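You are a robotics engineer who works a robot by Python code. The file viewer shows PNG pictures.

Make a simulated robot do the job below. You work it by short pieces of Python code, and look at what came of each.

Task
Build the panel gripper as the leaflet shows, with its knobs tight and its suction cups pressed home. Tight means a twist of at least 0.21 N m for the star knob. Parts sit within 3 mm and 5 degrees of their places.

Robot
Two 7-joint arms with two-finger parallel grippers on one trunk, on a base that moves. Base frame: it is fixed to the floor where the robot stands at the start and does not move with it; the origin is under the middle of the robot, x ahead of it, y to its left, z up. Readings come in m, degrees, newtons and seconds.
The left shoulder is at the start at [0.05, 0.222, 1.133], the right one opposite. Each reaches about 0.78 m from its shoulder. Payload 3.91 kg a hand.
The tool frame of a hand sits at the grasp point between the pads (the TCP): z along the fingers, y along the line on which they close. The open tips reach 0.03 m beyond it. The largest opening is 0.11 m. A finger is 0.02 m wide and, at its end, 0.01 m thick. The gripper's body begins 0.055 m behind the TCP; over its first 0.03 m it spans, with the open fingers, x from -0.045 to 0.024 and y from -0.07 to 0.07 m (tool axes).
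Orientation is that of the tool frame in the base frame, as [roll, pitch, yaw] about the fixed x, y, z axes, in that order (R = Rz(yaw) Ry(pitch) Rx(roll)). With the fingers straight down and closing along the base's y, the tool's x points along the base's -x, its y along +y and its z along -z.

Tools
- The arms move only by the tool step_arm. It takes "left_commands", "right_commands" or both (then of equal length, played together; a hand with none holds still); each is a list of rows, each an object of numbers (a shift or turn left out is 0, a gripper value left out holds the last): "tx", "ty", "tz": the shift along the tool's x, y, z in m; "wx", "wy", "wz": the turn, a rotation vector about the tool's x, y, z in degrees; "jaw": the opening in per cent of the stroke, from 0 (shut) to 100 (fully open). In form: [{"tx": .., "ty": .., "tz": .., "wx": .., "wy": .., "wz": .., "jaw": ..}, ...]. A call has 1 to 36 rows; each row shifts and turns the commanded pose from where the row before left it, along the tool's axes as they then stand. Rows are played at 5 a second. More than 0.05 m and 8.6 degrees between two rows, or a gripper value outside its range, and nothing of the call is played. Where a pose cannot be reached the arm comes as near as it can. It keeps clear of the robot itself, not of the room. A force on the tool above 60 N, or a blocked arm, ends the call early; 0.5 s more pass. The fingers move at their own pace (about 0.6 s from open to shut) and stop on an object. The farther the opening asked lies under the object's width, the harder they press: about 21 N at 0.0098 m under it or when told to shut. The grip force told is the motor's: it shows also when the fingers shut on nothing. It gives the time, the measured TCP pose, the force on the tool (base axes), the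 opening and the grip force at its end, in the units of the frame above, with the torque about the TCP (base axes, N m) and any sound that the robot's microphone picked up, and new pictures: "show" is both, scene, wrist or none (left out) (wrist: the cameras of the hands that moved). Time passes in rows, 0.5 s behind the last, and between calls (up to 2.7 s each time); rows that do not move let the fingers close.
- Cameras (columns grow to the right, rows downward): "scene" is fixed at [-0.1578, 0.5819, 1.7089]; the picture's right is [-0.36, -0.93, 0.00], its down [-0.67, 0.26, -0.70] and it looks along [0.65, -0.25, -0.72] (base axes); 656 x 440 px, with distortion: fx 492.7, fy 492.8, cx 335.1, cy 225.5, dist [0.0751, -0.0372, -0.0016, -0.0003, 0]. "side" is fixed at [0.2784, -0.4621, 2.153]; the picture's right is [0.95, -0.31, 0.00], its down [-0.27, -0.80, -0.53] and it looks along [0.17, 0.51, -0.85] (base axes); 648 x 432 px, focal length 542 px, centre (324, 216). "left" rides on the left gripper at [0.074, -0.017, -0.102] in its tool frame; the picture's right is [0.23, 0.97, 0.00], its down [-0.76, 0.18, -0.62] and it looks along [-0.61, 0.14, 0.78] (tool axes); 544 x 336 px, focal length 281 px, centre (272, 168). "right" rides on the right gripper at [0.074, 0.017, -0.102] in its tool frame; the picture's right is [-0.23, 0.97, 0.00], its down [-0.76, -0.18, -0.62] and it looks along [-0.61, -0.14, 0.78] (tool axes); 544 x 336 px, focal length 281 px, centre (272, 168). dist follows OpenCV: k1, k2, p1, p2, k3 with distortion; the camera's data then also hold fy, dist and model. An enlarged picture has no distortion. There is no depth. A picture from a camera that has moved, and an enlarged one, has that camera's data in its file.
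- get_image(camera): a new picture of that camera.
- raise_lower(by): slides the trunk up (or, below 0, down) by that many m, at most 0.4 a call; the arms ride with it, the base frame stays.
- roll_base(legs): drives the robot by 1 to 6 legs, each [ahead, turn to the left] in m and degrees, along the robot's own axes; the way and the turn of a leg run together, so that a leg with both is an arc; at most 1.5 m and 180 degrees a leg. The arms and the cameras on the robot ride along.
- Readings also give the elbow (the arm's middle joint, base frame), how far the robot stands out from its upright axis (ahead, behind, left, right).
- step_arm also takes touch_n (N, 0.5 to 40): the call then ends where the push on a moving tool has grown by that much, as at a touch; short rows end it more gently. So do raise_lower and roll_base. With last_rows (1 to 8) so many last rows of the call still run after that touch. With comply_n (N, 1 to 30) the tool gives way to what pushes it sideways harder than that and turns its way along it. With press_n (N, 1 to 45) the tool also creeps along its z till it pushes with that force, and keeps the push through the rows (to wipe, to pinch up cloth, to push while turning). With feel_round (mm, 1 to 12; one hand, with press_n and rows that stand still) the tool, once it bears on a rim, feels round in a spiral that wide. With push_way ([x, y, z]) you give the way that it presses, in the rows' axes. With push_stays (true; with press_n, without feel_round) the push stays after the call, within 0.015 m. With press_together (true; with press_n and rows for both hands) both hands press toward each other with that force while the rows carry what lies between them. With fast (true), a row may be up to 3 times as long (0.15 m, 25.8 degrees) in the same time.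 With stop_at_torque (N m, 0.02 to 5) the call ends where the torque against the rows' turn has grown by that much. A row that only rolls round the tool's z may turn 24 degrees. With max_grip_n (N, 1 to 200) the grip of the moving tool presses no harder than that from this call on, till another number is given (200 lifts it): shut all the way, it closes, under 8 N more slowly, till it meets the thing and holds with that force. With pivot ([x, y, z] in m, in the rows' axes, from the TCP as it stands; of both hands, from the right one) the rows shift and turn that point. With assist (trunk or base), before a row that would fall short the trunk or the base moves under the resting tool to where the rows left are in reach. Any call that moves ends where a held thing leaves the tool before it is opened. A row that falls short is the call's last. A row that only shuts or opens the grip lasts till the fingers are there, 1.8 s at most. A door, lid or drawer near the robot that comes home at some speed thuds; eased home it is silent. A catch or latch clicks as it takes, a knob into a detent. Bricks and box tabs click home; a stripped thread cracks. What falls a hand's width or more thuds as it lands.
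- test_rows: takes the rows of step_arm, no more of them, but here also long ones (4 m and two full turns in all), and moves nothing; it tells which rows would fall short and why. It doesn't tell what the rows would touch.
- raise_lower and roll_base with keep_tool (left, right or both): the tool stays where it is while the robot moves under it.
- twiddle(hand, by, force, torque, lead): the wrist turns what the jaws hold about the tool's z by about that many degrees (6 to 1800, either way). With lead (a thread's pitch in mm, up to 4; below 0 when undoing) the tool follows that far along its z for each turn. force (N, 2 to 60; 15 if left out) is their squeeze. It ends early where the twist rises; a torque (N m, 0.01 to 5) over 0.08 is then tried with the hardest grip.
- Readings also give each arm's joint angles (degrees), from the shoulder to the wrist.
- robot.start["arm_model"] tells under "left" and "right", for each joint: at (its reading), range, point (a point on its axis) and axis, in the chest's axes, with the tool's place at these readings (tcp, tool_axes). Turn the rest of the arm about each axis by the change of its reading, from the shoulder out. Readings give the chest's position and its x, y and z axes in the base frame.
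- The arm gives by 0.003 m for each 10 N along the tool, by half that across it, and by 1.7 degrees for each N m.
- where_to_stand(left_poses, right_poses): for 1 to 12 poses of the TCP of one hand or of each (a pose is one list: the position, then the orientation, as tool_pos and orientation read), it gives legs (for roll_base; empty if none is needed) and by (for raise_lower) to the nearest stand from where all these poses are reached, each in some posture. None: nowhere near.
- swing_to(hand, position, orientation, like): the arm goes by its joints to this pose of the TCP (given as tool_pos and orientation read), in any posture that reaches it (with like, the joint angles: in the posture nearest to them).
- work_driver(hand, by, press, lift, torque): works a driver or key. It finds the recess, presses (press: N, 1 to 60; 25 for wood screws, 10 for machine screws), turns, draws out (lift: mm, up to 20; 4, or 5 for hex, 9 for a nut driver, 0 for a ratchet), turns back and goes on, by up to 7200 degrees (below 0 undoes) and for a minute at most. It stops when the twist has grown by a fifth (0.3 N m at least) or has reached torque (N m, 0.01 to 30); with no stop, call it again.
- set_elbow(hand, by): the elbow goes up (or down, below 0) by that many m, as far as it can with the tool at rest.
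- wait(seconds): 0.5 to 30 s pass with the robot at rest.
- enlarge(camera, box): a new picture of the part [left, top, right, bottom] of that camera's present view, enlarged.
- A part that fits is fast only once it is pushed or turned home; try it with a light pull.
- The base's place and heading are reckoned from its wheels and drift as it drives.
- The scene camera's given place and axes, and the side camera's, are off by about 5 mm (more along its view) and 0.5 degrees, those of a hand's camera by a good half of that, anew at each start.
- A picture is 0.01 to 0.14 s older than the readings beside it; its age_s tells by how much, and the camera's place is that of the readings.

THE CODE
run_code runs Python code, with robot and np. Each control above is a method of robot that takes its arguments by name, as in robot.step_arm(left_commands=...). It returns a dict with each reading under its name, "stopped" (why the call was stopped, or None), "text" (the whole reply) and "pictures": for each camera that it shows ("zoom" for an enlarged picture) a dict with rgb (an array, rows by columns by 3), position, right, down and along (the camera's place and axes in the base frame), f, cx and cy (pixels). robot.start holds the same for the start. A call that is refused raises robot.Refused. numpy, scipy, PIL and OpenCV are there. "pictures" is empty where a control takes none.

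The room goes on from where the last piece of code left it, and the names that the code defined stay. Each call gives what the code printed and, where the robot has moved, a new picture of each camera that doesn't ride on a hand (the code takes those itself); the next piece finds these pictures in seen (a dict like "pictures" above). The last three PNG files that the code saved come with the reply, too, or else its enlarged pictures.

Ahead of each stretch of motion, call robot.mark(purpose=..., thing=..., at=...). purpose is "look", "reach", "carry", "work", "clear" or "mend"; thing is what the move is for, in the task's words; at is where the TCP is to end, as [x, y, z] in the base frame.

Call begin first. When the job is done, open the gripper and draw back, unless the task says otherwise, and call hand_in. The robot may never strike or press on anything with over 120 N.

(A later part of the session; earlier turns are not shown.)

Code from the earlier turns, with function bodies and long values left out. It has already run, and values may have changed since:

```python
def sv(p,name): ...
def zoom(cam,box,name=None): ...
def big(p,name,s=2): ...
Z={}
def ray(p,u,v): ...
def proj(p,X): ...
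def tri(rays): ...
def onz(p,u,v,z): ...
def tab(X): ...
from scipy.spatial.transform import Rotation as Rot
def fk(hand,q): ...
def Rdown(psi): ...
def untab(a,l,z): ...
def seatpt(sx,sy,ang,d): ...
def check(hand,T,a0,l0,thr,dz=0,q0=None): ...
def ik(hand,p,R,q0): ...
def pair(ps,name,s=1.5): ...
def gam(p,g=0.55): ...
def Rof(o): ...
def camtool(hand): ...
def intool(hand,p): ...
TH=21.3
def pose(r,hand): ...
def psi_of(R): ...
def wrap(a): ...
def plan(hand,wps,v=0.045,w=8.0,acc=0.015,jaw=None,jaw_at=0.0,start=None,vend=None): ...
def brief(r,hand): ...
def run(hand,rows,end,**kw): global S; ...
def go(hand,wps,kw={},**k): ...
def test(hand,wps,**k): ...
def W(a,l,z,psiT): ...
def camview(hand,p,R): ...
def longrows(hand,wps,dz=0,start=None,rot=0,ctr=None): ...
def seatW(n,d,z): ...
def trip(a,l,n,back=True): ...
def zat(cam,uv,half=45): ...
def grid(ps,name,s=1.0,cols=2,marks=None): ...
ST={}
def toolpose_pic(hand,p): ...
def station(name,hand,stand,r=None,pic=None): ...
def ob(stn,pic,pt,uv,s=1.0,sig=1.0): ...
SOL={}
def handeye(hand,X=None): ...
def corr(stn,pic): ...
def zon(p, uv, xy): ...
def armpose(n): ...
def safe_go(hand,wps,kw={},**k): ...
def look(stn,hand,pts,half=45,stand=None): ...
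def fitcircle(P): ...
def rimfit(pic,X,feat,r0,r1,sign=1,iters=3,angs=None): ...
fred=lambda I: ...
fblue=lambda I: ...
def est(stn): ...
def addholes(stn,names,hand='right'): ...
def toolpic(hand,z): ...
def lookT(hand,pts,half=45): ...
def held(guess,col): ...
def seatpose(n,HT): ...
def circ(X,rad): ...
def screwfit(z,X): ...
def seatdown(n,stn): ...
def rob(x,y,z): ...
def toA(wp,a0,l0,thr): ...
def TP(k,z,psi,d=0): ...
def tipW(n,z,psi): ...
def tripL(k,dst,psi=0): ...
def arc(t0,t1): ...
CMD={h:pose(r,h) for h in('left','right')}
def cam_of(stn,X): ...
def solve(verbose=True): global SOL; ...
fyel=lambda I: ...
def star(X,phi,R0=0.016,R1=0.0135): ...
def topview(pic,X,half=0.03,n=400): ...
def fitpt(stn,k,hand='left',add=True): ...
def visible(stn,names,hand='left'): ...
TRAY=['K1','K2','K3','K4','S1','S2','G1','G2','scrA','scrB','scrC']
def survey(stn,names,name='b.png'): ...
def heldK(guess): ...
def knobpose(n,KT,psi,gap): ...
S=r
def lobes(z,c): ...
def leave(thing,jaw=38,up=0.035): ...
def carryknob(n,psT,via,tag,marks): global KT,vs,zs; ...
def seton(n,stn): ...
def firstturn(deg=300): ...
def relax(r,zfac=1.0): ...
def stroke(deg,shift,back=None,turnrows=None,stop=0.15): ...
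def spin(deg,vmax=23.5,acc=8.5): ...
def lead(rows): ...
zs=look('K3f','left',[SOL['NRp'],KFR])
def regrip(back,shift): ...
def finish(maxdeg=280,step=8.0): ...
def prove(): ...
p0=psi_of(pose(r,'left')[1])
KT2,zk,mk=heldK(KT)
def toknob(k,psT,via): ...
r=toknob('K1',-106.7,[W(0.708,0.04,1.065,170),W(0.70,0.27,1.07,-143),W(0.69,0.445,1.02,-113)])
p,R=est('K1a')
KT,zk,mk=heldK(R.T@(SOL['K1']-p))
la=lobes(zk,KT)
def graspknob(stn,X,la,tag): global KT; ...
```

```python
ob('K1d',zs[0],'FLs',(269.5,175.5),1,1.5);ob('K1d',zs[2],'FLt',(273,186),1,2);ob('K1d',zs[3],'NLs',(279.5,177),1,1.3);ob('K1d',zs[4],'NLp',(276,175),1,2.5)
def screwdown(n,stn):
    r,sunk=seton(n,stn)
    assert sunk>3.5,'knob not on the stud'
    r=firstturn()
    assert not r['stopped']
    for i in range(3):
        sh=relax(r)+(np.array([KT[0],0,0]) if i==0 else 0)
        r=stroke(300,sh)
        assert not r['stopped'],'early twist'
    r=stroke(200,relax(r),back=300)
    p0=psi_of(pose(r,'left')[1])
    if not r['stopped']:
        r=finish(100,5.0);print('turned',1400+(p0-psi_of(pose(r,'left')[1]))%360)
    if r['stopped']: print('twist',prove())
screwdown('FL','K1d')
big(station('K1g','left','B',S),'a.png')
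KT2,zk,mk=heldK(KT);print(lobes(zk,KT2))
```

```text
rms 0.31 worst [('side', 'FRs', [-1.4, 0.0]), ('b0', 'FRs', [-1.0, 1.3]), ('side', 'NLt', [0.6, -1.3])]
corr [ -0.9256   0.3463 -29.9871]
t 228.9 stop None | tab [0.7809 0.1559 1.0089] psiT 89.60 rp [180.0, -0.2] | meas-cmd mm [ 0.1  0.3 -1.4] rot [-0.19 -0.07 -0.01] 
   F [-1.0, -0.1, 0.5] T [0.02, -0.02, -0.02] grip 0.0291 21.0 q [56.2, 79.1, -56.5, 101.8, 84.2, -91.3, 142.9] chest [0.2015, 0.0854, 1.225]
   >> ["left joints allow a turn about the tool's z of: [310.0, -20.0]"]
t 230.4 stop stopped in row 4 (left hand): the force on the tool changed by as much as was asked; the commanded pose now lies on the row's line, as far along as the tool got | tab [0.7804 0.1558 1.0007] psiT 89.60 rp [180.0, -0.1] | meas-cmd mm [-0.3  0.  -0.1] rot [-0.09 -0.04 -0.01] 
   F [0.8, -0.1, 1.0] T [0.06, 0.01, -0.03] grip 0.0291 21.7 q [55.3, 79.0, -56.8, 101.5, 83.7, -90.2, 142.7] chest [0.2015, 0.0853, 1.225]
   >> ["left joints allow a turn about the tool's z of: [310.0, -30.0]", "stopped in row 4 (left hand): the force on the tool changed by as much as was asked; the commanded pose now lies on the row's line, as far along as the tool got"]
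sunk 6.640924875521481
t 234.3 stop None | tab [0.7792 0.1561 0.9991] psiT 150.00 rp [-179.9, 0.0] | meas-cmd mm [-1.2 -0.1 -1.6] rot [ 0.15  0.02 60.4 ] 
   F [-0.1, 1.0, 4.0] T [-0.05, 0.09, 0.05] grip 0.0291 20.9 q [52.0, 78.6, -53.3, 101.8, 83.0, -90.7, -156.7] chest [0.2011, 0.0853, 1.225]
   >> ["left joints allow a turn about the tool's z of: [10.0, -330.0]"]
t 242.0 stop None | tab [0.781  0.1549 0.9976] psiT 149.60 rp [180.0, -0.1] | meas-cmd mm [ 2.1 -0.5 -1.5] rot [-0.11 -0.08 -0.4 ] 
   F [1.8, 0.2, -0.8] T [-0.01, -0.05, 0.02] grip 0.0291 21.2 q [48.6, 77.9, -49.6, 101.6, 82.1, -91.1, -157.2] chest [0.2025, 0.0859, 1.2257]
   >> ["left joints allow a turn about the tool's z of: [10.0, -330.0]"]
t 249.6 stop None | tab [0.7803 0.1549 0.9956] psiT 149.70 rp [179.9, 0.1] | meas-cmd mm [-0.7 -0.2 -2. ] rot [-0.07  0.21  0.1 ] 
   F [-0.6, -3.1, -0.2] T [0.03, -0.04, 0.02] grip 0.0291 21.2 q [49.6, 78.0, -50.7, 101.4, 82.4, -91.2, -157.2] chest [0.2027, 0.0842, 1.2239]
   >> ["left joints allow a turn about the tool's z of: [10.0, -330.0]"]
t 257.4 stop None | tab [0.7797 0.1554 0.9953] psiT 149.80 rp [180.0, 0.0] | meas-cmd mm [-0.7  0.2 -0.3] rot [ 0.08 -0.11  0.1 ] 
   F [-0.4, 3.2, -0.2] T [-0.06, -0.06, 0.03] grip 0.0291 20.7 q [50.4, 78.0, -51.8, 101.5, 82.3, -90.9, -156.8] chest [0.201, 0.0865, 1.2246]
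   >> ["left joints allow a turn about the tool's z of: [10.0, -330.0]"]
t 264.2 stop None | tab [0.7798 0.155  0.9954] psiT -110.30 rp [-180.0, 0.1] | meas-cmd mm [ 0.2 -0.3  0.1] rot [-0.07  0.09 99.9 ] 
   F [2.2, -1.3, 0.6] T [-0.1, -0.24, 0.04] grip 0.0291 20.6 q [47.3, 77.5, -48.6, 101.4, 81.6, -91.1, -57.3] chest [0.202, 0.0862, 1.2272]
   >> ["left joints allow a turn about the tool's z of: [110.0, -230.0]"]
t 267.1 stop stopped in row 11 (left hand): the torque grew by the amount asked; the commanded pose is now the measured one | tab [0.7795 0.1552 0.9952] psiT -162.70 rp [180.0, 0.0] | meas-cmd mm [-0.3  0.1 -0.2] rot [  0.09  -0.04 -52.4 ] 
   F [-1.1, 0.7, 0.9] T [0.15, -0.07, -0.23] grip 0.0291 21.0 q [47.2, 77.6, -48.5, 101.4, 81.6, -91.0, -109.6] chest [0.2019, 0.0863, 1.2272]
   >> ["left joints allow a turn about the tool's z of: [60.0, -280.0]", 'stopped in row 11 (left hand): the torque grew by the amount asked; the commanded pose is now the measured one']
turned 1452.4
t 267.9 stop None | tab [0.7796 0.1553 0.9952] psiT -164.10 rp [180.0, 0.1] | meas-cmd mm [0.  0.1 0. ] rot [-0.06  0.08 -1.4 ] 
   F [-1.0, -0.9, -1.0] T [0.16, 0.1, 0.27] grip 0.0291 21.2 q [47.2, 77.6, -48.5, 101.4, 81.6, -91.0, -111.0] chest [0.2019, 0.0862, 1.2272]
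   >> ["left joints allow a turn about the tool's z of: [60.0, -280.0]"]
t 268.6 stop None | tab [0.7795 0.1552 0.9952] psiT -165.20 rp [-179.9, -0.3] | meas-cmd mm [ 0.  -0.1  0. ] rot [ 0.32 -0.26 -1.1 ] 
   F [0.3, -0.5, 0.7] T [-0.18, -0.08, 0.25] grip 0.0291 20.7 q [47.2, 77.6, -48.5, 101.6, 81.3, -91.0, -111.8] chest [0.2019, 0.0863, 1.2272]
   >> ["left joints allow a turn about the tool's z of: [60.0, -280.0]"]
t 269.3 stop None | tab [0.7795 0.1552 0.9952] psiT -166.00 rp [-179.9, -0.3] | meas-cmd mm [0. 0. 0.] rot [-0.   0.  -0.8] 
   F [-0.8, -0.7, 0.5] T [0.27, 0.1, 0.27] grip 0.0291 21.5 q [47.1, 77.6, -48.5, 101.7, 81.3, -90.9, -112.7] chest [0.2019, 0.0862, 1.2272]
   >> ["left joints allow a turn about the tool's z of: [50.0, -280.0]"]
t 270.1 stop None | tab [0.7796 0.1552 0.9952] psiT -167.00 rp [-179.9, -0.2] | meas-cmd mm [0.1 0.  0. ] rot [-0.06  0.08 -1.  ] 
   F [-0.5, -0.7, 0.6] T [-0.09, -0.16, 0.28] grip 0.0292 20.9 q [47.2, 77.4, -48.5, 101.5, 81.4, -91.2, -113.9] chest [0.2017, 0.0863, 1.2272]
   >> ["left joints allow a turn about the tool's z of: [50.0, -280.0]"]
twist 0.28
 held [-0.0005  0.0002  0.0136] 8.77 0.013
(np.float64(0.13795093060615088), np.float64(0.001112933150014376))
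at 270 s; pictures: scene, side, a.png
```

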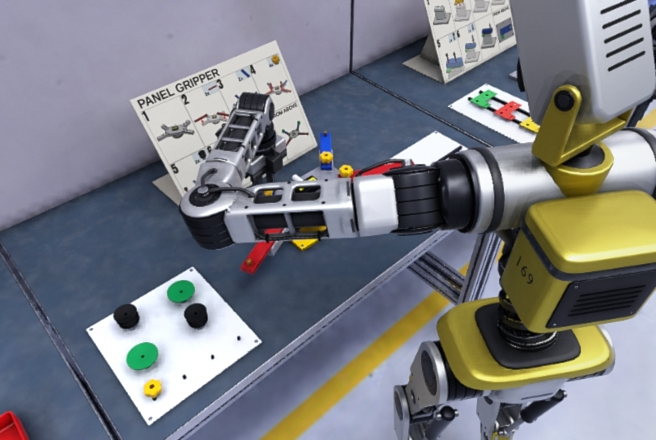

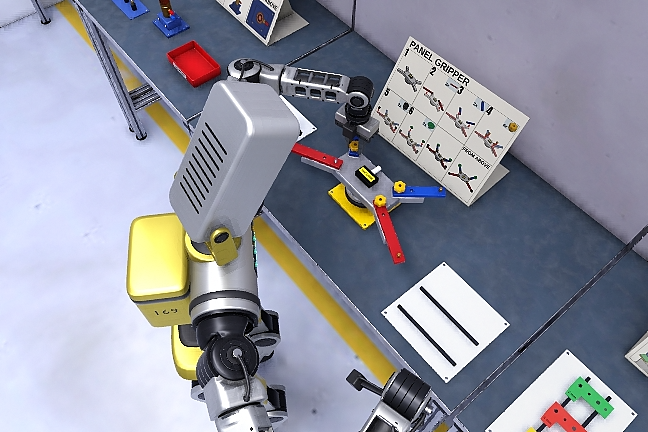

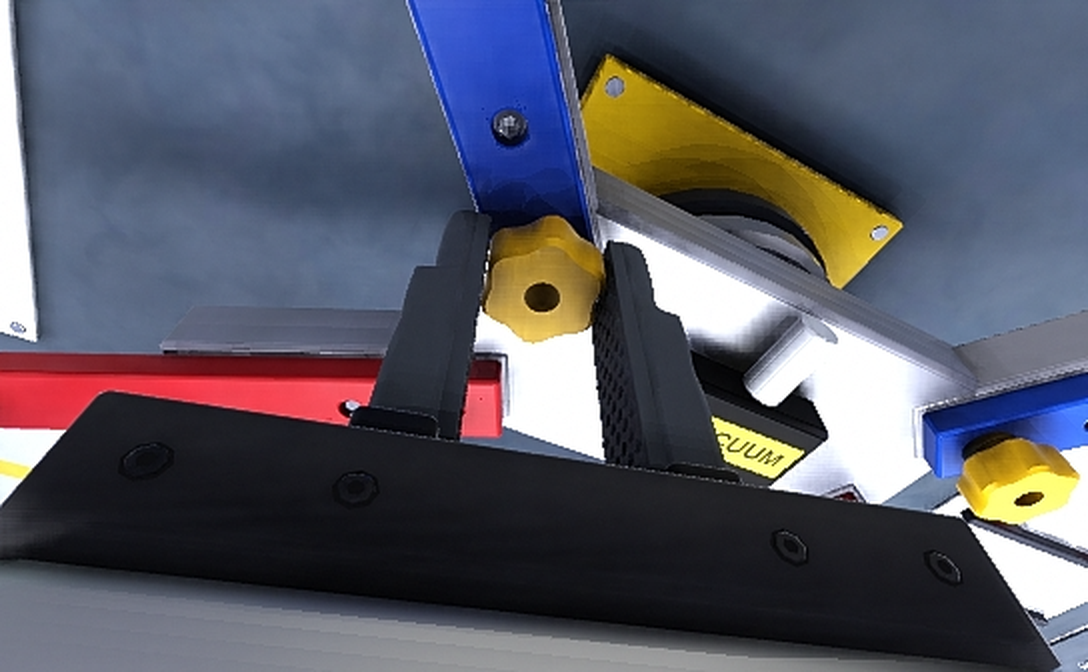

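```python
r=run('left',[dict(wz=2.0)]*3+[{}],None)
assert r['left_torque'][2]>0.27
def leave(thing,jaw=38,up=0.035):
    p,R=pose(S,'left');CMD['left']=(p,R)
    robot.mark(purpose='clear',thing=thing,at=[float(x) for x in p+[0,0,up]])
    r=run('left',[{'jaw':jaw},{},dict(tz=-0.012),dict(tz=-(up-0.012))],(p-R[:,2]*up,R))
    station('tmp','left','B',r);CMD['left']=(ST['tmp']['p'],ST['tmp']['R']);del ST['tmp']
    return r
leave('star knob')
r=toknob('K4',-85,[W(0.76,0.21,1.065,-160),W(0.68,0.39,1.07,-120),W(0.61,0.535,1.02,-90)])
res=survey('K4a',TRAY);solve(0)
p,R=est('K4a');KT,zk,mk=heldK(R.T@(SOL['K4']-p));la=lobes(zk,KT);print(la,tab(p+R@KT),tab(SOL['K4']))
```

```text
t 271.1 stop None | tab [0.7798 0.1553 0.9952] psiT -172.80 rp [-179.9, -0.1] | meas-cmd mm [0.1 0.1 0. ] rot [-0.05  0.09 -5.8 ] 
   F [-0.5, -1.0, 0.3] T [-0.02, -0.05, 0.49] grip 0.0292 21.2 q [47.2, 77.5, -48.5, 101.5, 81.4, -91.1, -119.6] chest [0.2019, 0.0862, 1.2272]
   >> ["left joints allow a turn about the tool's z of: [50.0, -290.0]"]
t 272.6 stop None | tab [0.78   0.1551 1.0317] psiT -173.60 rp [-179.9, -0.2] | meas-cmd mm [ 0.3 -0.   1.5] rot [ 0.05 -0.09 -0.8 ] 
   F [-0.8, 0.2, 0.2] T [0.0, -0.01, 0.02] grip 0.0422 0.2 q [50.8, 77.9, -46.0, 102.3, 83.4, -96.8, -120.0] chest [0.2019, 0.0862, 1.2272]
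   >> ["left joints allow a turn about the tool's z of: [50.0, -290.0]"]
t 276.4 stop None | tab [0.5975 0.5609 0.9322] psiT -85.20 rp [-179.8, 0.1] | meas-cmd mm [-0.8  0.1 -2.8] rot [-0.18  0.14 -0.2 ] 
   F [0.5, 0.2, 0.3] T [-0.02, 0.02, -0.01] grip 0.0393 0.0 q [67.6, 127.2, -111.1, 83.5, 111.7, -54.4, -106.1] chest [0.2016, 0.0854, 1.2286]
   >> ["left joints allow a turn about the tool's z of: [70.0, -300.0]"]
  K4 off mm [ 0.  -0.9] dia 8.75 0.012 ok
  S1 off mm [-0.1 -0.6] dia 5.93 0.012 ok
  G2 off mm [ 0.1 -1. ] dia 5.92 0.013 ok
rms 0.31 worst [('side', 'FRs', [-1.4, 0.0]), ('b0', 'FRs', [-1.0, 1.3]), ('side', 'NLt', [0.6, -1.3])]
 held [-0.0007  0.0003  0.0579] 8.72 0.013
(np.float64(0.30121115106113505), np.float64(0.0012268515040341986)) [0.5981 0.5602 0.8752] [0.5981 0.5603 0.8752]
at 276 s; pictures: scene, side, a.png, b.png
```

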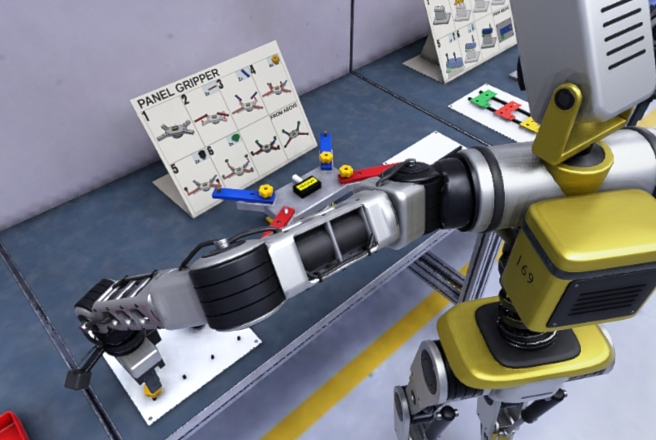

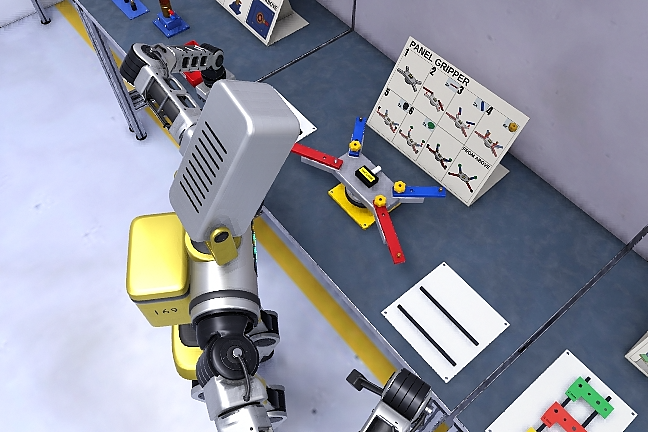

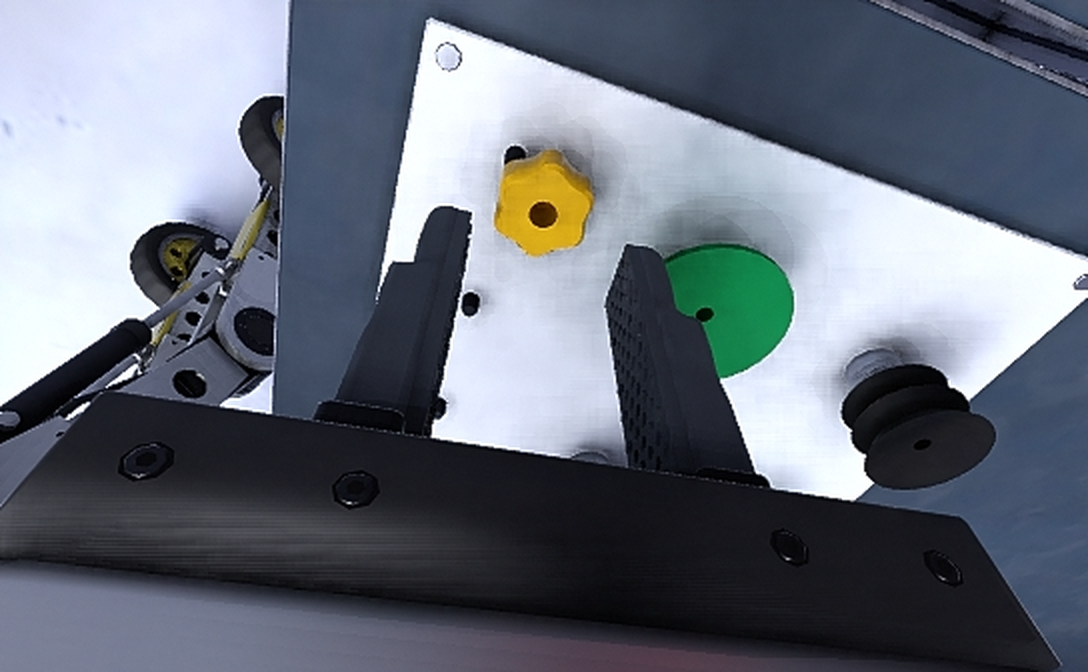

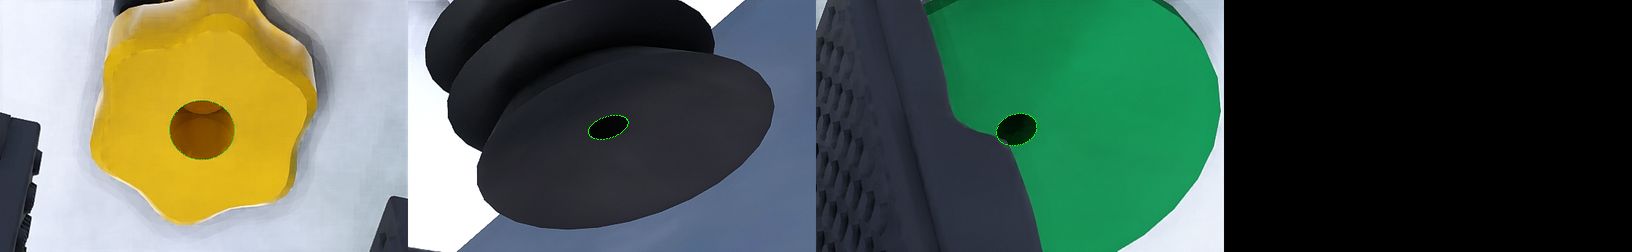

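```python
TRAY.remove('K4')
X=p+R@KT;CMD['left']=(p,R);g=np.r_[X[:2],0.8905];ps=psi_of(R)-la[0]+60
robot.mark(purpose='reach',thing='star knob',at=[float(x) for x in g])
rows,end=plan('left',[(g+[0,0,0.028],ps-3),(g+[0,0,0.018],ps)],v=0.045,acc=0.02)
rows2,end=plan('left',[(g,ps)],v=0.012,acc=0.007,start=end)
r=run('left',rows+rows2+[{},{'jaw':0}],end)
station('K4c','left','B',r);survey('K4c',TRAY,'d.png');solve(0)
p,R=est('K4c');CMD['left']=(p,R)
KT,zk,mk=heldK(R.T@(X-p));print('tilt',np.degrees(Rot.from_matrix(R@Rdown(psi_of(R)).T).as_rotvec()),'lobes',lobes(zk,KT))
assert 0.027<r['left_grip_width']<0.030
carryknob('NL',80,[W(0.615,0.50,1.03,-5),W(0.68,0.29,1.07,48)],'K4d',['NLs','NLp','FLp','FLt','yL','NLt'])
```

```text
t 279.6 stop None | tab [0.5996 0.5604 0.8915] psiT -25.40 rp [179.7, -0.1] | meas-cmd mm [1.3 0.7 1. ] rot [0.31 0.08 0.12] 
   F [0.7, 0.1, -0.4] T [-0.02, 0.02, 0.01] grip 0.0294 20.7 q [63.3, 120.5, -118.4, 80.4, 120.0, -44.1, -49.4] chest [0.2016, 0.0853, 1.2286]
   >> ["left joints allow a turn about the tool's z of: [130.0, -240.0]"]
rms 0.31 worst [('side', 'FRs', [-1.4, 0.0]), ('b0', 'FRs', [-1.0, 1.3]), ('side', 'NLt', [0.6, -1.3])]
 held [0.0012 0.0001 0.0177] 8.74 0.012
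tilt [ 0.2777  0.105  -0.0003] lobes (np.float64(-0.10919661491007417), np.float64(0.0010986694408144457))
t 283.6 stop None | tab [0.7128 0.1582 1.0392] psiT 80.00 rp [-179.9, -0.4] | meas-cmd mm [ 1.2  1.9 -0.3] rot [-0.37 -0.18  0.  ] 
   F [0.3, -0.3, -0.7] T [0.02, 0.01, 0.01] grip 0.0294 20.7 q [-14.2, 132.9, -12.8, 119.2, 121.2, -47.8, 130.0] chest [0.2006, 0.0866, 1.2258]
   >> ["left joints allow a turn about the tool's z of: [310.0, -50.0]"]
 held [0.001  0.0002 0.0177] 8.74 0.012
['NLs', 'NLp', 'FLp', 'FLt', 'yL']
at 284 s; pictures: scene, side, a.png, b.png
```

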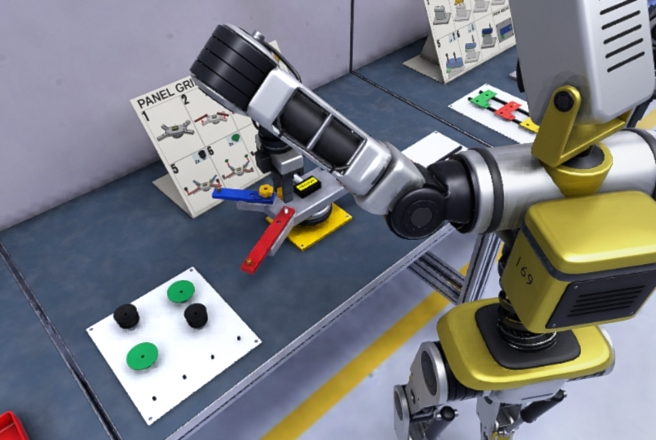

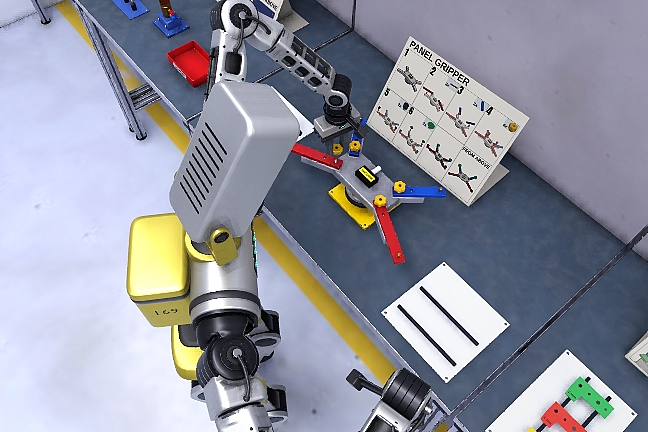

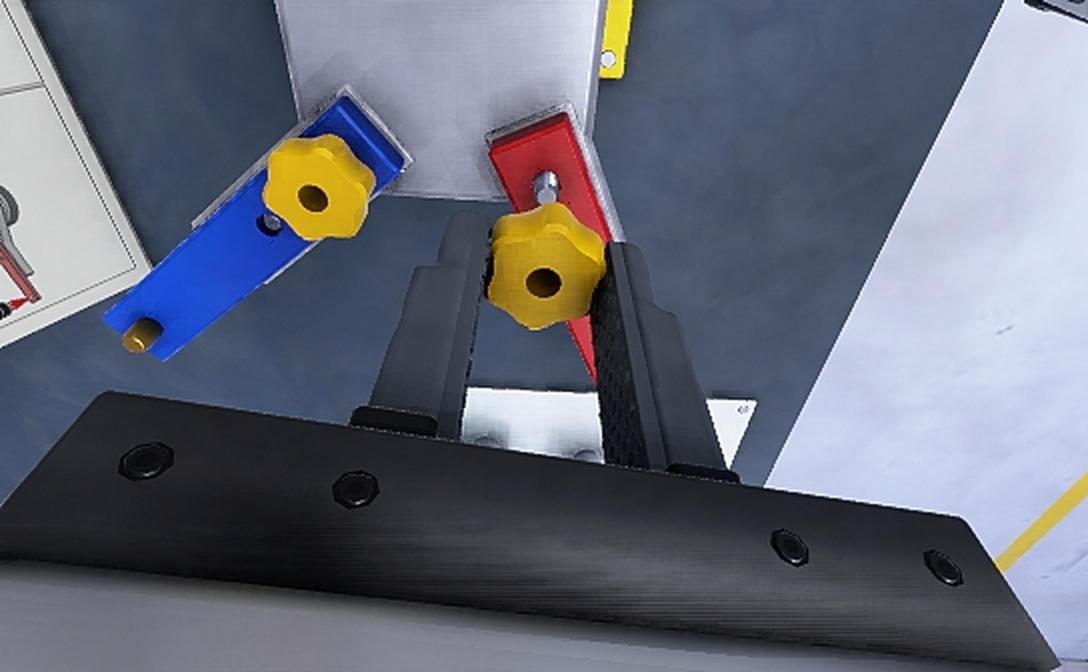

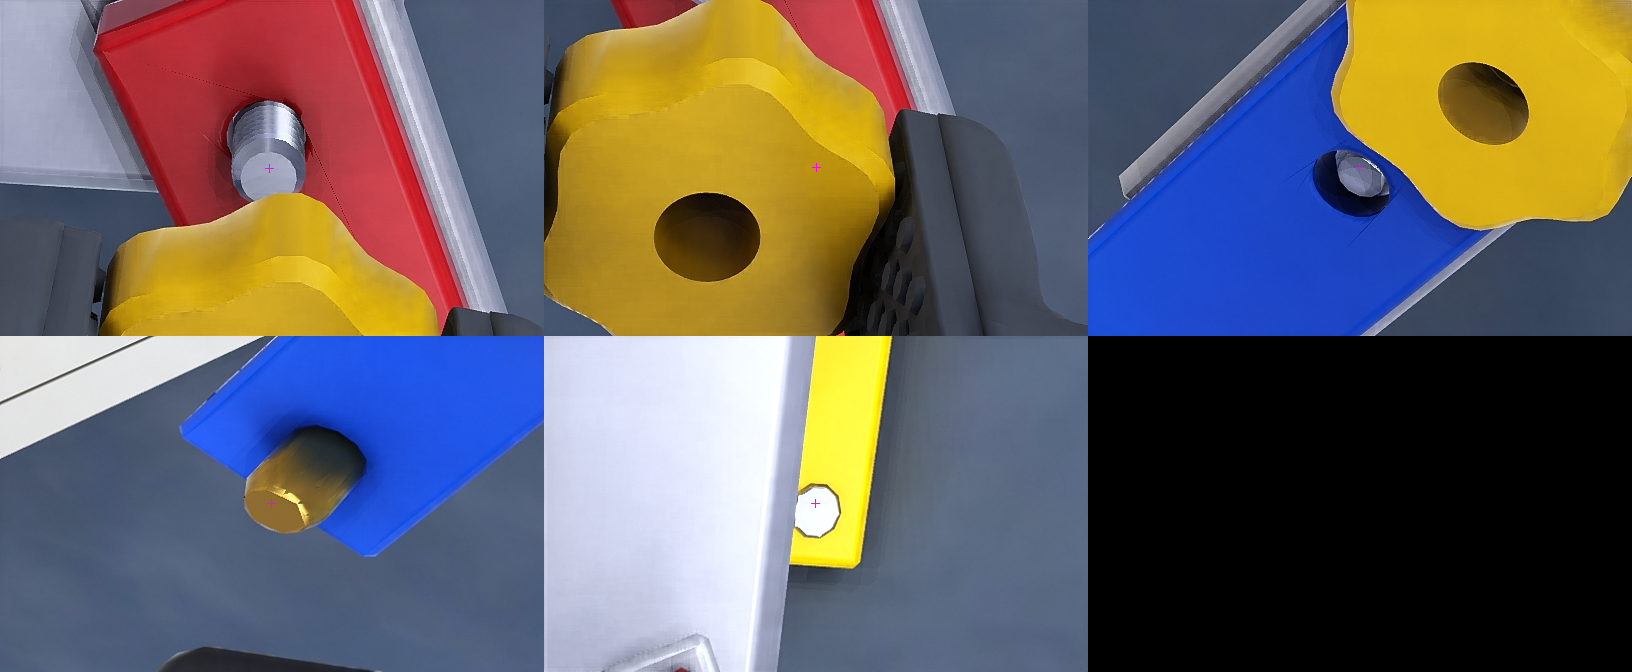

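```python
ob('K4d',zs[0],'NLs',(268,178),1,1.5);ob('K4d',zs[2],'FLp',(274,177),1,2.5);ob('K4d',zs[3],'FLt',(274,174),1,2);ob('K4d',zs[4],'yL',(272.5,175),1,1.5)
def seton(n,stn):
    solve(0);p,R=est(stn);CMD['left']=(p,R)
    ps=psi_of(R)+9;t=knobpose(n,KT,ps,0);print('corr',(t-p)*1000)
    rows,end=plan('left',[(t+[0,0,0.012],ps),(t+[0,0,0.003],ps)],v=0.01,acc=0.006)
    r=run('left',rows,end)
    rows,end=plan('left',[(t-[0,0,0.0065],ps)],v=0.0025,acc=0.0025)
    r=run('left',rows,end,touch_n=4)
    sunk=(t[2]-r['left_tool_pos'][2])*1000;print('sunk',sunk)
    return r,sunk
def prove():
    T=S['left_torque'][2]
    for i in range(4):
        if T>=0.31: break
        d=4.5 if i==0 else 2.0
        r=run('left',[dict(wz=d/2),dict(wz=d/2),{}],None);T=r['left_torque'][2]
    return T
screwdown('NL','K4d')
big(station('K4g','left','B',S),'a.png')
KT2,zk,mk=heldK(KT);print(lobes(zk,KT2))
```

```text
rms 0.31 worst [('side', 'FRs', [-1.4, 0.0]), ('b0', 'FRs', [-1.0, 1.3]), ('side', 'NLt', [0.6, -1.3])]
corr [ -1.0315  -0.0916 -28.8518]
t 284.6 stop None | tab [0.71   0.1581 1.0126] psiT 89.00 rp [179.9, 0.3] | meas-cmd mm [-1.2  0.9 -2. ] rot [0.25 0.2  0.02] 
   F [-0.8, 0.6, -0.6] T [-0.01, 0.03, 0.04] grip 0.0294 21.1 q [-20.3, 134.1, -12.9, 119.1, 119.9, -42.3, 140.2] chest [0.2008, 0.0863, 1.2258]
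   >> ["left joints allow a turn about the tool's z of: [320.0, -40.0]"]
t 285.7 stop None | tab [0.711  0.1573 1.0048] psiT 89.00 rp [179.8, 0.2] | meas-cmd mm [-0.   0.5 -0.3] rot [0.12 0.26 0.02] 
   F [0.4, -0.5, 0.4] T [0.01, 0.04, 0.01] grip 0.0294 21.1 q [-22.1, 133.8, -12.5, 118.8, 119.0, -41.0, 140.9] chest [0.2006, 0.0862, 1.2258]
   >> ["left joints allow a turn about the tool's z of: [320.0, -40.0]"]
sunk 6.750006963098354
t 289.7 stop None | tab [0.7092 0.156  1.0036] psiT 148.70 rp [-180.0, 0.2] | meas-cmd mm [-1.2 -1.3 -1.5] rot [ 0.13  0.16 59.72] 
   F [-1.8, -0.8, 3.6] T [-0.06, 0.08, 0.04] grip 0.0294 21.1 q [-16.2, 102.9, 1.9, 119.1, 94.1, -71.4, -148.3] chest [0.2019, 0.0854, 1.2251]
   >> ["left joints allow a turn about the tool's z of: [20.0, -340.0]"]
t 297.3 stop None | tab [0.7097 0.1557 1.0011] psiT 148.70 rp [179.9, 0.3] | meas-cmd mm [ 0.6 -0.1 -2.5] rot [-0.08  0.12  0.  ] 
   F [-0.3, -4.3, -0.2] T [-0.06, -0.02, 0.01] grip 0.0294 20.9 q [-17.5, 102.3, 2.9, 118.9, 93.6, -71.5, -148.3] chest [0.2028, 0.0828, 1.2267]
   >> ["left joints allow a turn about the tool's z of: [20.0, -340.0]"]
t 305.4 stop None | tab [0.7103 0.1563 1.0001] psiT 148.70 rp [-180.0, 0.2] | meas-cmd mm [ 0.3  0.7 -1. ] rot [ 0.08 -0.12 -0.  ] 
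   F [1.8, -3.4, -0.1] T [-0.28, 0.09, 0.02] grip 0.0294 20.9 q [-18.3, 101.4, 4.0, 119.0, 92.7, -72.1, -148.1] chest [0.2013, 0.0838, 1.2285]
   >> ["left joints allow a turn about the tool's z of: [20.0, -340.0]"]
t 314.1 stop None | tab [0.7112 0.1561 0.9998] psiT 149.20 rp [-179.9, 0.1] | meas-cmd mm [ 0.9  0.2 -0.3] rot [ 0.08 -0.12  0.5 ] 
   F [3.1, -2.2, -1.0] T [-0.29, -0.14, -0.03] grip 0.0294 21.4 q [-19.1, 101.0, 4.5, 119.1, 91.9, -71.9, -147.3] chest [0.2036, 0.0859, 1.23]
   >> ["left joints allow a turn about the tool's z of: [20.0, -320.0]"]
t 321.9 stop None | tab [0.7102 0.1557 1.0005] psiT -111.00 rp [-179.9, -0.1] | meas-cmd mm [-0.8 -0.8  0.7] rot [ 0.15 -0.17 99.8 ] 
   F [1.2, 1.6, 2.2] T [-0.09, -0.25, -0.04] grip 0.0294 21.2 q [-20.5, 102.6, 4.6, 118.8, 92.9, -70.2, -47.5] chest [0.2026, 0.0844, 1.2331]
   >> ["left joints allow a turn about the tool's z of: [120.0, -220.0]"]
t 325.0 stop stopped in row 11 (left hand): the torque grew by the amount asked; the commanded pose is now the measured one | tab [0.7098 0.1559 1.0003] psiT -161.80 rp [-179.8, -0.2] | meas-cmd mm [-0.4  0.1 -0.2] rot [  0.14   0.05 -50.8 ] 
   F [-0.5, -0.1, -0.1] T [-0.07, -0.1, -0.2] grip 0.0294 21.0 q [-20.5, 101.8, 5.1, 119.0, 92.1, -71.1, -98.0] chest [0.2028, 0.0844, 1.233]
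   >> ["left joints allow a turn about the tool's z of: [70.0, -270.0]", 'stopped in row 11 (left hand): the torque grew by the amount asked; the commanded pose is now the measured one']
turned 1450.8
t 325.7 stop None | tab [0.7098 0.1559 1.0003] psiT -165.50 rp [-179.8, -0.1] | meas-cmd mm [0. 0. 0.] rot [-0.06  0.08 -3.7 ] 
   F [-0.2, -0.2, 0.0] T [-0.13, -0.12, 0.32] grip 0.0294 20.6 q [-20.4, 101.7, 5.1, 119.0, 92.0, -71.2, -101.7] chest [0.2028, 0.0844, 1.233]
   >> ["left joints allow a turn about the tool's z of: [70.0, -270.0]"]
twist 0.32
 held [ 0.0006 -0.      0.0177] 8.66 0.013
(np.float64(1.0902261574156145), np.float64(0.0011076229294539805))
at 326 s; pictures: scene, side, a.png
```

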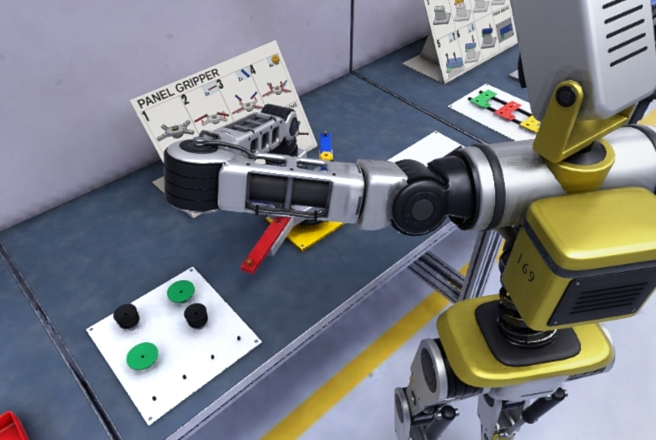

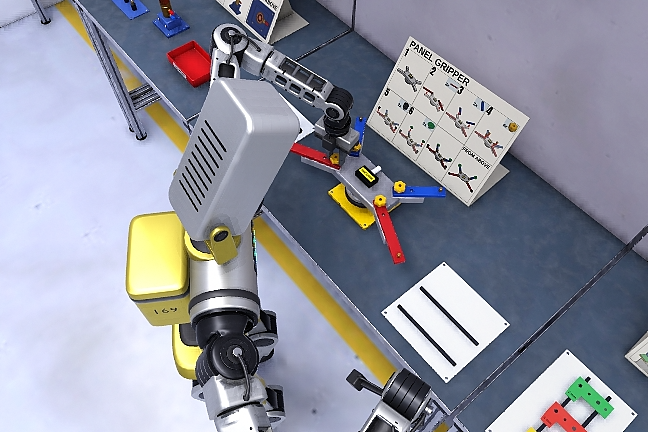

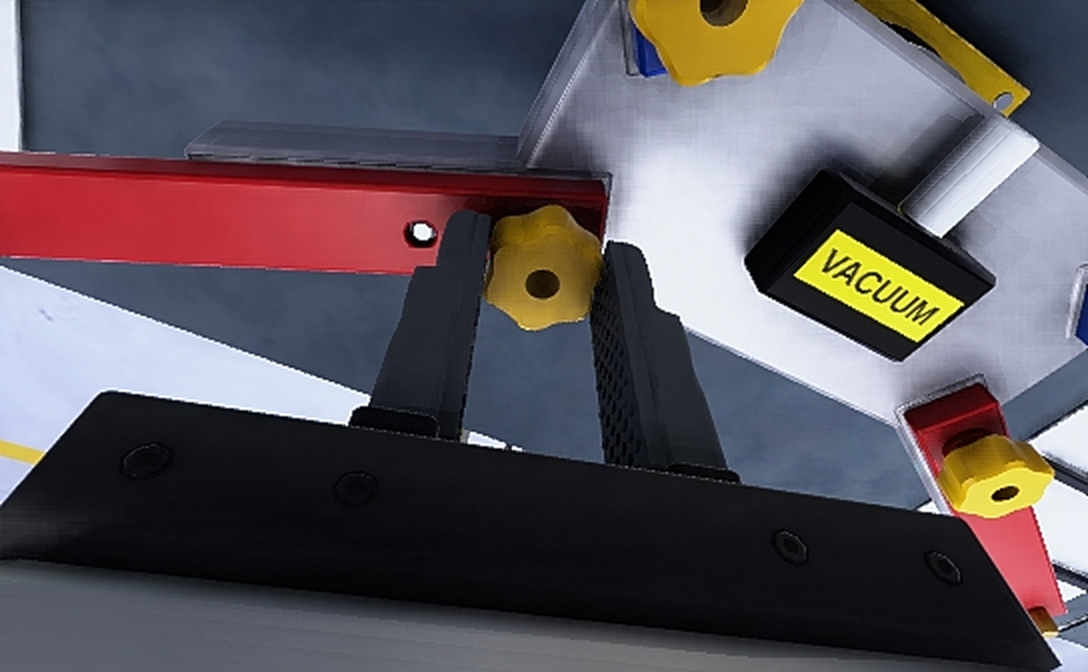

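```python
r=run('left',[dict(wz=1.0),dict(wz=1.0),{}],None)
def outline(pic,X,prof):
    return [proj(pic,circ(np.r_[X[:2],z],rad)) for z,rad in prof]
q=corr('scene',Z['sc_k1']);q2=corr('side',Z['si_k1']);q3=corr('L0',Z['L0k'])
for k,feat,r0,r1,sg in[('G1',lambda I:I[...,1]-I[...,0],0.02,0.03,-1),('S1',lambda I:I.mean(2),0.015,0.025,1),('S2',lambda I:I.mean(2),0.015,0.025,1)]:
    for dz in(0.002,0.004,0.006):
        c,rad,e,_=rimfit(q,SOL[k]+[0,0,dz],feat,r0,r1,sign=sg,angs=np.arange(-75,80,4));print(k,round(SOL[k][2]+dz,4),np.round((c-SOL[k])[:2]*1000,2),round(rad*2000,1),round(e,3))
print(SOL['scrA'],SOL['scrB'],SOL['scrC'])
pS=[(0.898,0.020),(0.885,0.019),(0.874,0.019),(0.852,0.010)];pG=[(0.882,0.025),(0.8795,0.025),(0.852,0.010)]
grid([q,q2],'a.png',1.25,marks=[outline(q,SOL['S1'],pS)+outline(q,SOL['S2'],pS)+outline(q,SOL['G1'],pG),outline(q2,SOL['S1'],pS)+outline(q2,SOL['S2'],pS)+outline(q2,SOL['G1'],pG)+outline(q2,SOL['G2'],pG)])
l=zoom('scene',[189,143,213,165]);l2=zoom('scene',[224,126,248,148]);grid([l,l2],'b.png',1)
```

```text
t 326.3 stop None | tab [0.7098 0.1559 1.0003] psiT -167.40 rp [-179.8, -0.2] | meas-cmd mm [0. 0. 0.] rot [ 0.06 -0.08 -1.9 ] 
   F [-2.6, 2.2, -0.6] T [-0.08, -0.07, 0.37] grip 0.0294 20.9 q [-20.9, 101.9, 5.4, 118.9, 92.2, -71.0, -103.6] chest [0.2024, 0.0845, 1.233]
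   >> ["left joints allow a turn about the tool's z of: [60.0, -300.0]"]
G1 0.881 [1.34 0.2 ] 55.7 0.055
G1 0.883 [-0.33  0.04] 55.5 0.053
G1 0.885 [-2.01 -0.11] 55.4 0.052
S1 0.8974 [1.58 0.52] 43.6 0.038
S1 0.8994 [-0.05  0.09] 43.5 0.037
S1 0.9014 [-1.73 -0.33] 43.4 0.054
S2 0.8972 [1.39 0.15] 43.7 0.051
S2 0.8992 [-0.13  0.04] 43.6 0.048
S2 0.9012 [-1.63 -0.08] 43.4 0.056
[0.614  0.6285 0.8531] [0.5353 0.8379 0.8536] [0.3859 0.5431 0.8532]
at 326 s; pictures: scene, side, a.png, b.png
```

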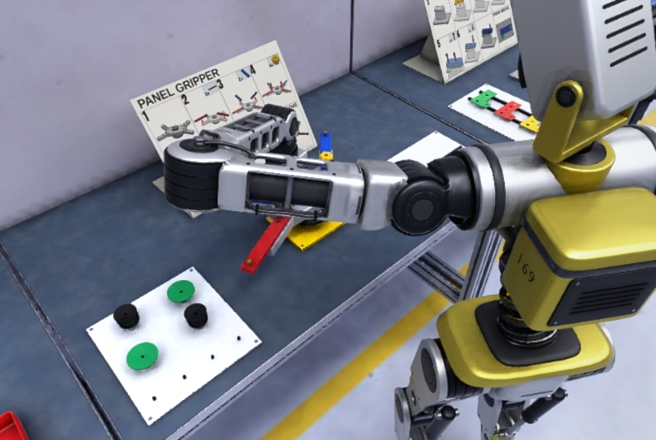

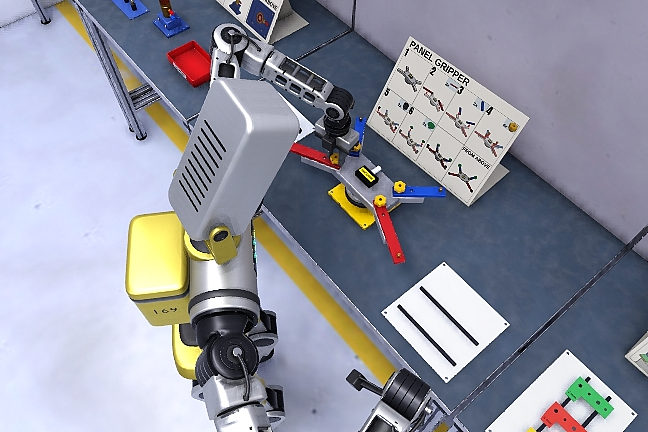

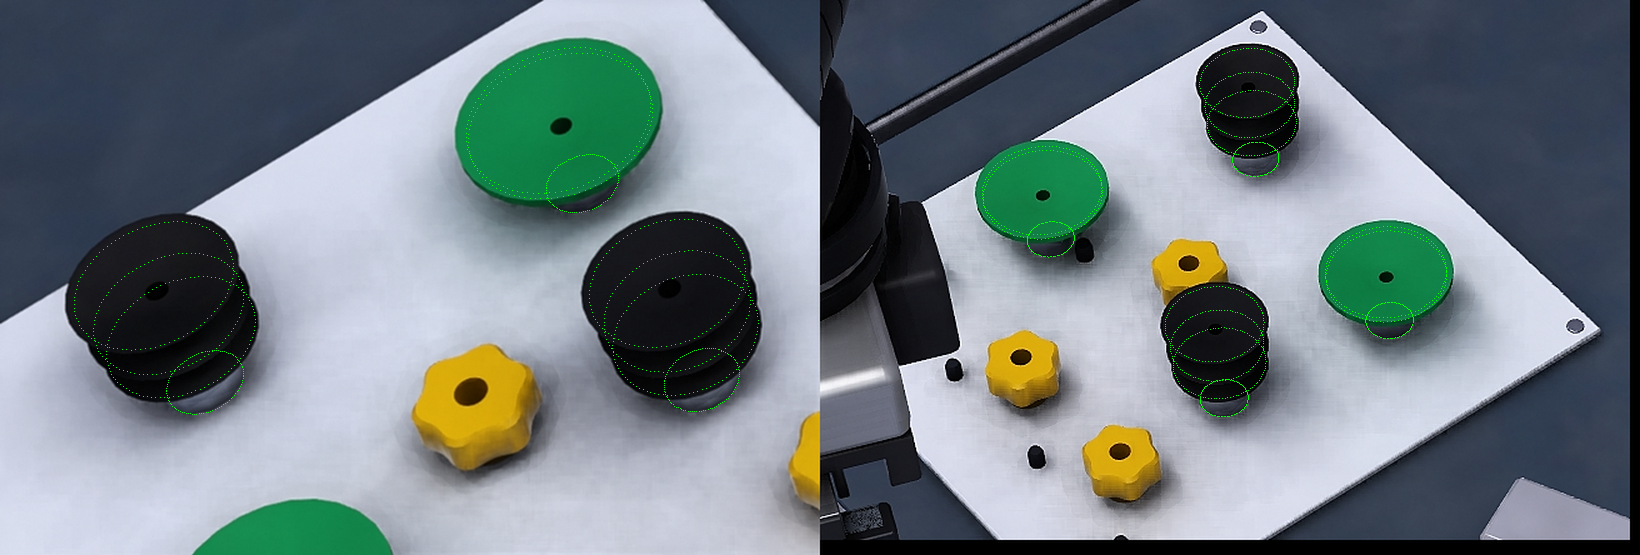

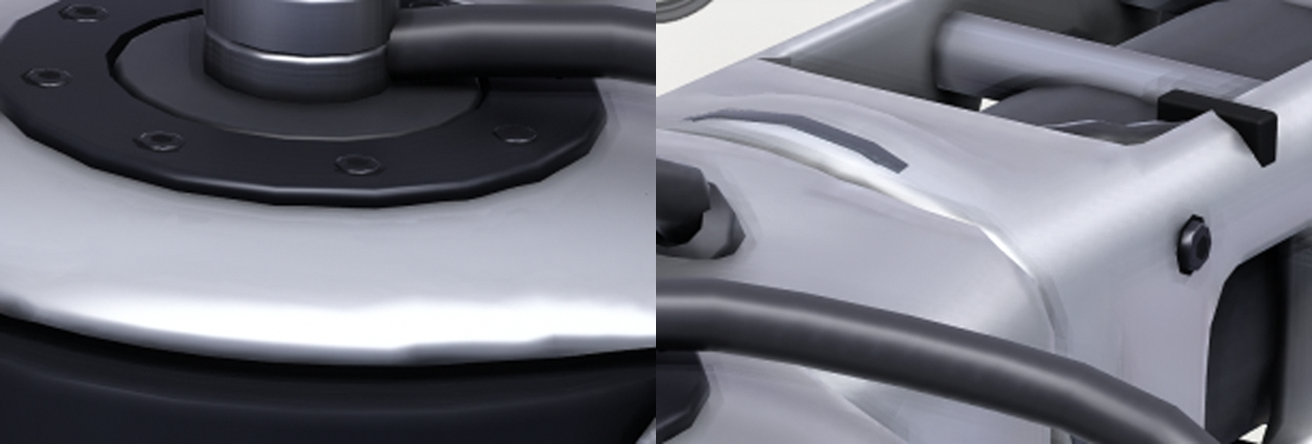

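```python
leave('star knob')
def tocup(k,psT,via,zg,jaw,zpre):
    g=np.r_[SOL[k][:2],zg];ps=psT+TH
    robot.mark(purpose='reach',thing='suction cup',at=[float(x) for x in g])
    r=safe_go('left',via+[(np.r_[g[:2],zpre+0.035],ps),(np.r_[g[:2],zpre],ps)],jaw=jaw,acc=0.01)
    big(station(k+'a','left','B',r),'a.png');return r
r=tocup('S2',-60,[W(0.703,0.21,1.06,-145),W(0.68,0.36,1.055,-90)],0.898,52,0.945)
res=survey('S2a',TRAY);solve(0)
print(tab(est('S2a')[0]),tab(SOL['S2']))
```

```text
t 328.6 stop None | tab [0.7121 0.155  1.0343] psiT -168.00 rp [-179.7, 0.0] | meas-cmd mm [ 2.5  0.2 -1. ] rot [-0.03  0.22 -0.6 ] 
   F [0.0, -0.7, 0.1] T [0.04, -0.02, 0.02] grip 0.042 0.0 q [-12.7, 101.6, 4.3, 119.3, 95.6, -77.2, -105.1] chest [0.2029, 0.0844, 1.233]
   >> ["left joints allow a turn about the tool's z of: [60.0, -300.0]"]
t 332.9 stop None | tab [0.6629 0.4267 0.9442] psiT -59.80 rp [179.7, 0.2] | meas-cmd mm [-1.5 -0.2 -0.8] rot [ 0.11 -0.34  0.2 ] 
   F [-0.1, -0.9, -0.5] T [0.03, 0.01, 0.01] grip 0.0571 0.0 q [25.7, 120.9, -81.3, 103.3, 117.9, -37.9, -55.9] chest [0.2027, 0.0843, 1.2327]
   >> ["left joints allow a turn about the tool's z of: [120.0, -260.0]"]
  S1 off mm [0.2 0.1] dia 5.93 0.01 ok
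  S2 off mm [0.5 0.3] dia 5.94 0.011 ok
  G1 off mm [-0.   0.7] dia 3.82 0.44 REJECTED
  scrA off mm [0.7 0.3] dia 7.94 0.112 REJECTED
  scrC off mm [0.7 0.1] dia 7.75 0.06 ok
rms 0.31 worst [('side', 'FRs', [-1.4, 0.0]), ('b0', 'FRs', [-1.0, 1.3]), ('side', 'NLt', [0.6, -1.3])]
[0.6626 0.4265 0.9459] [0.6644 0.4263 0.8952]
at 333 s; pictures: scene, side, a.png, b.png
```

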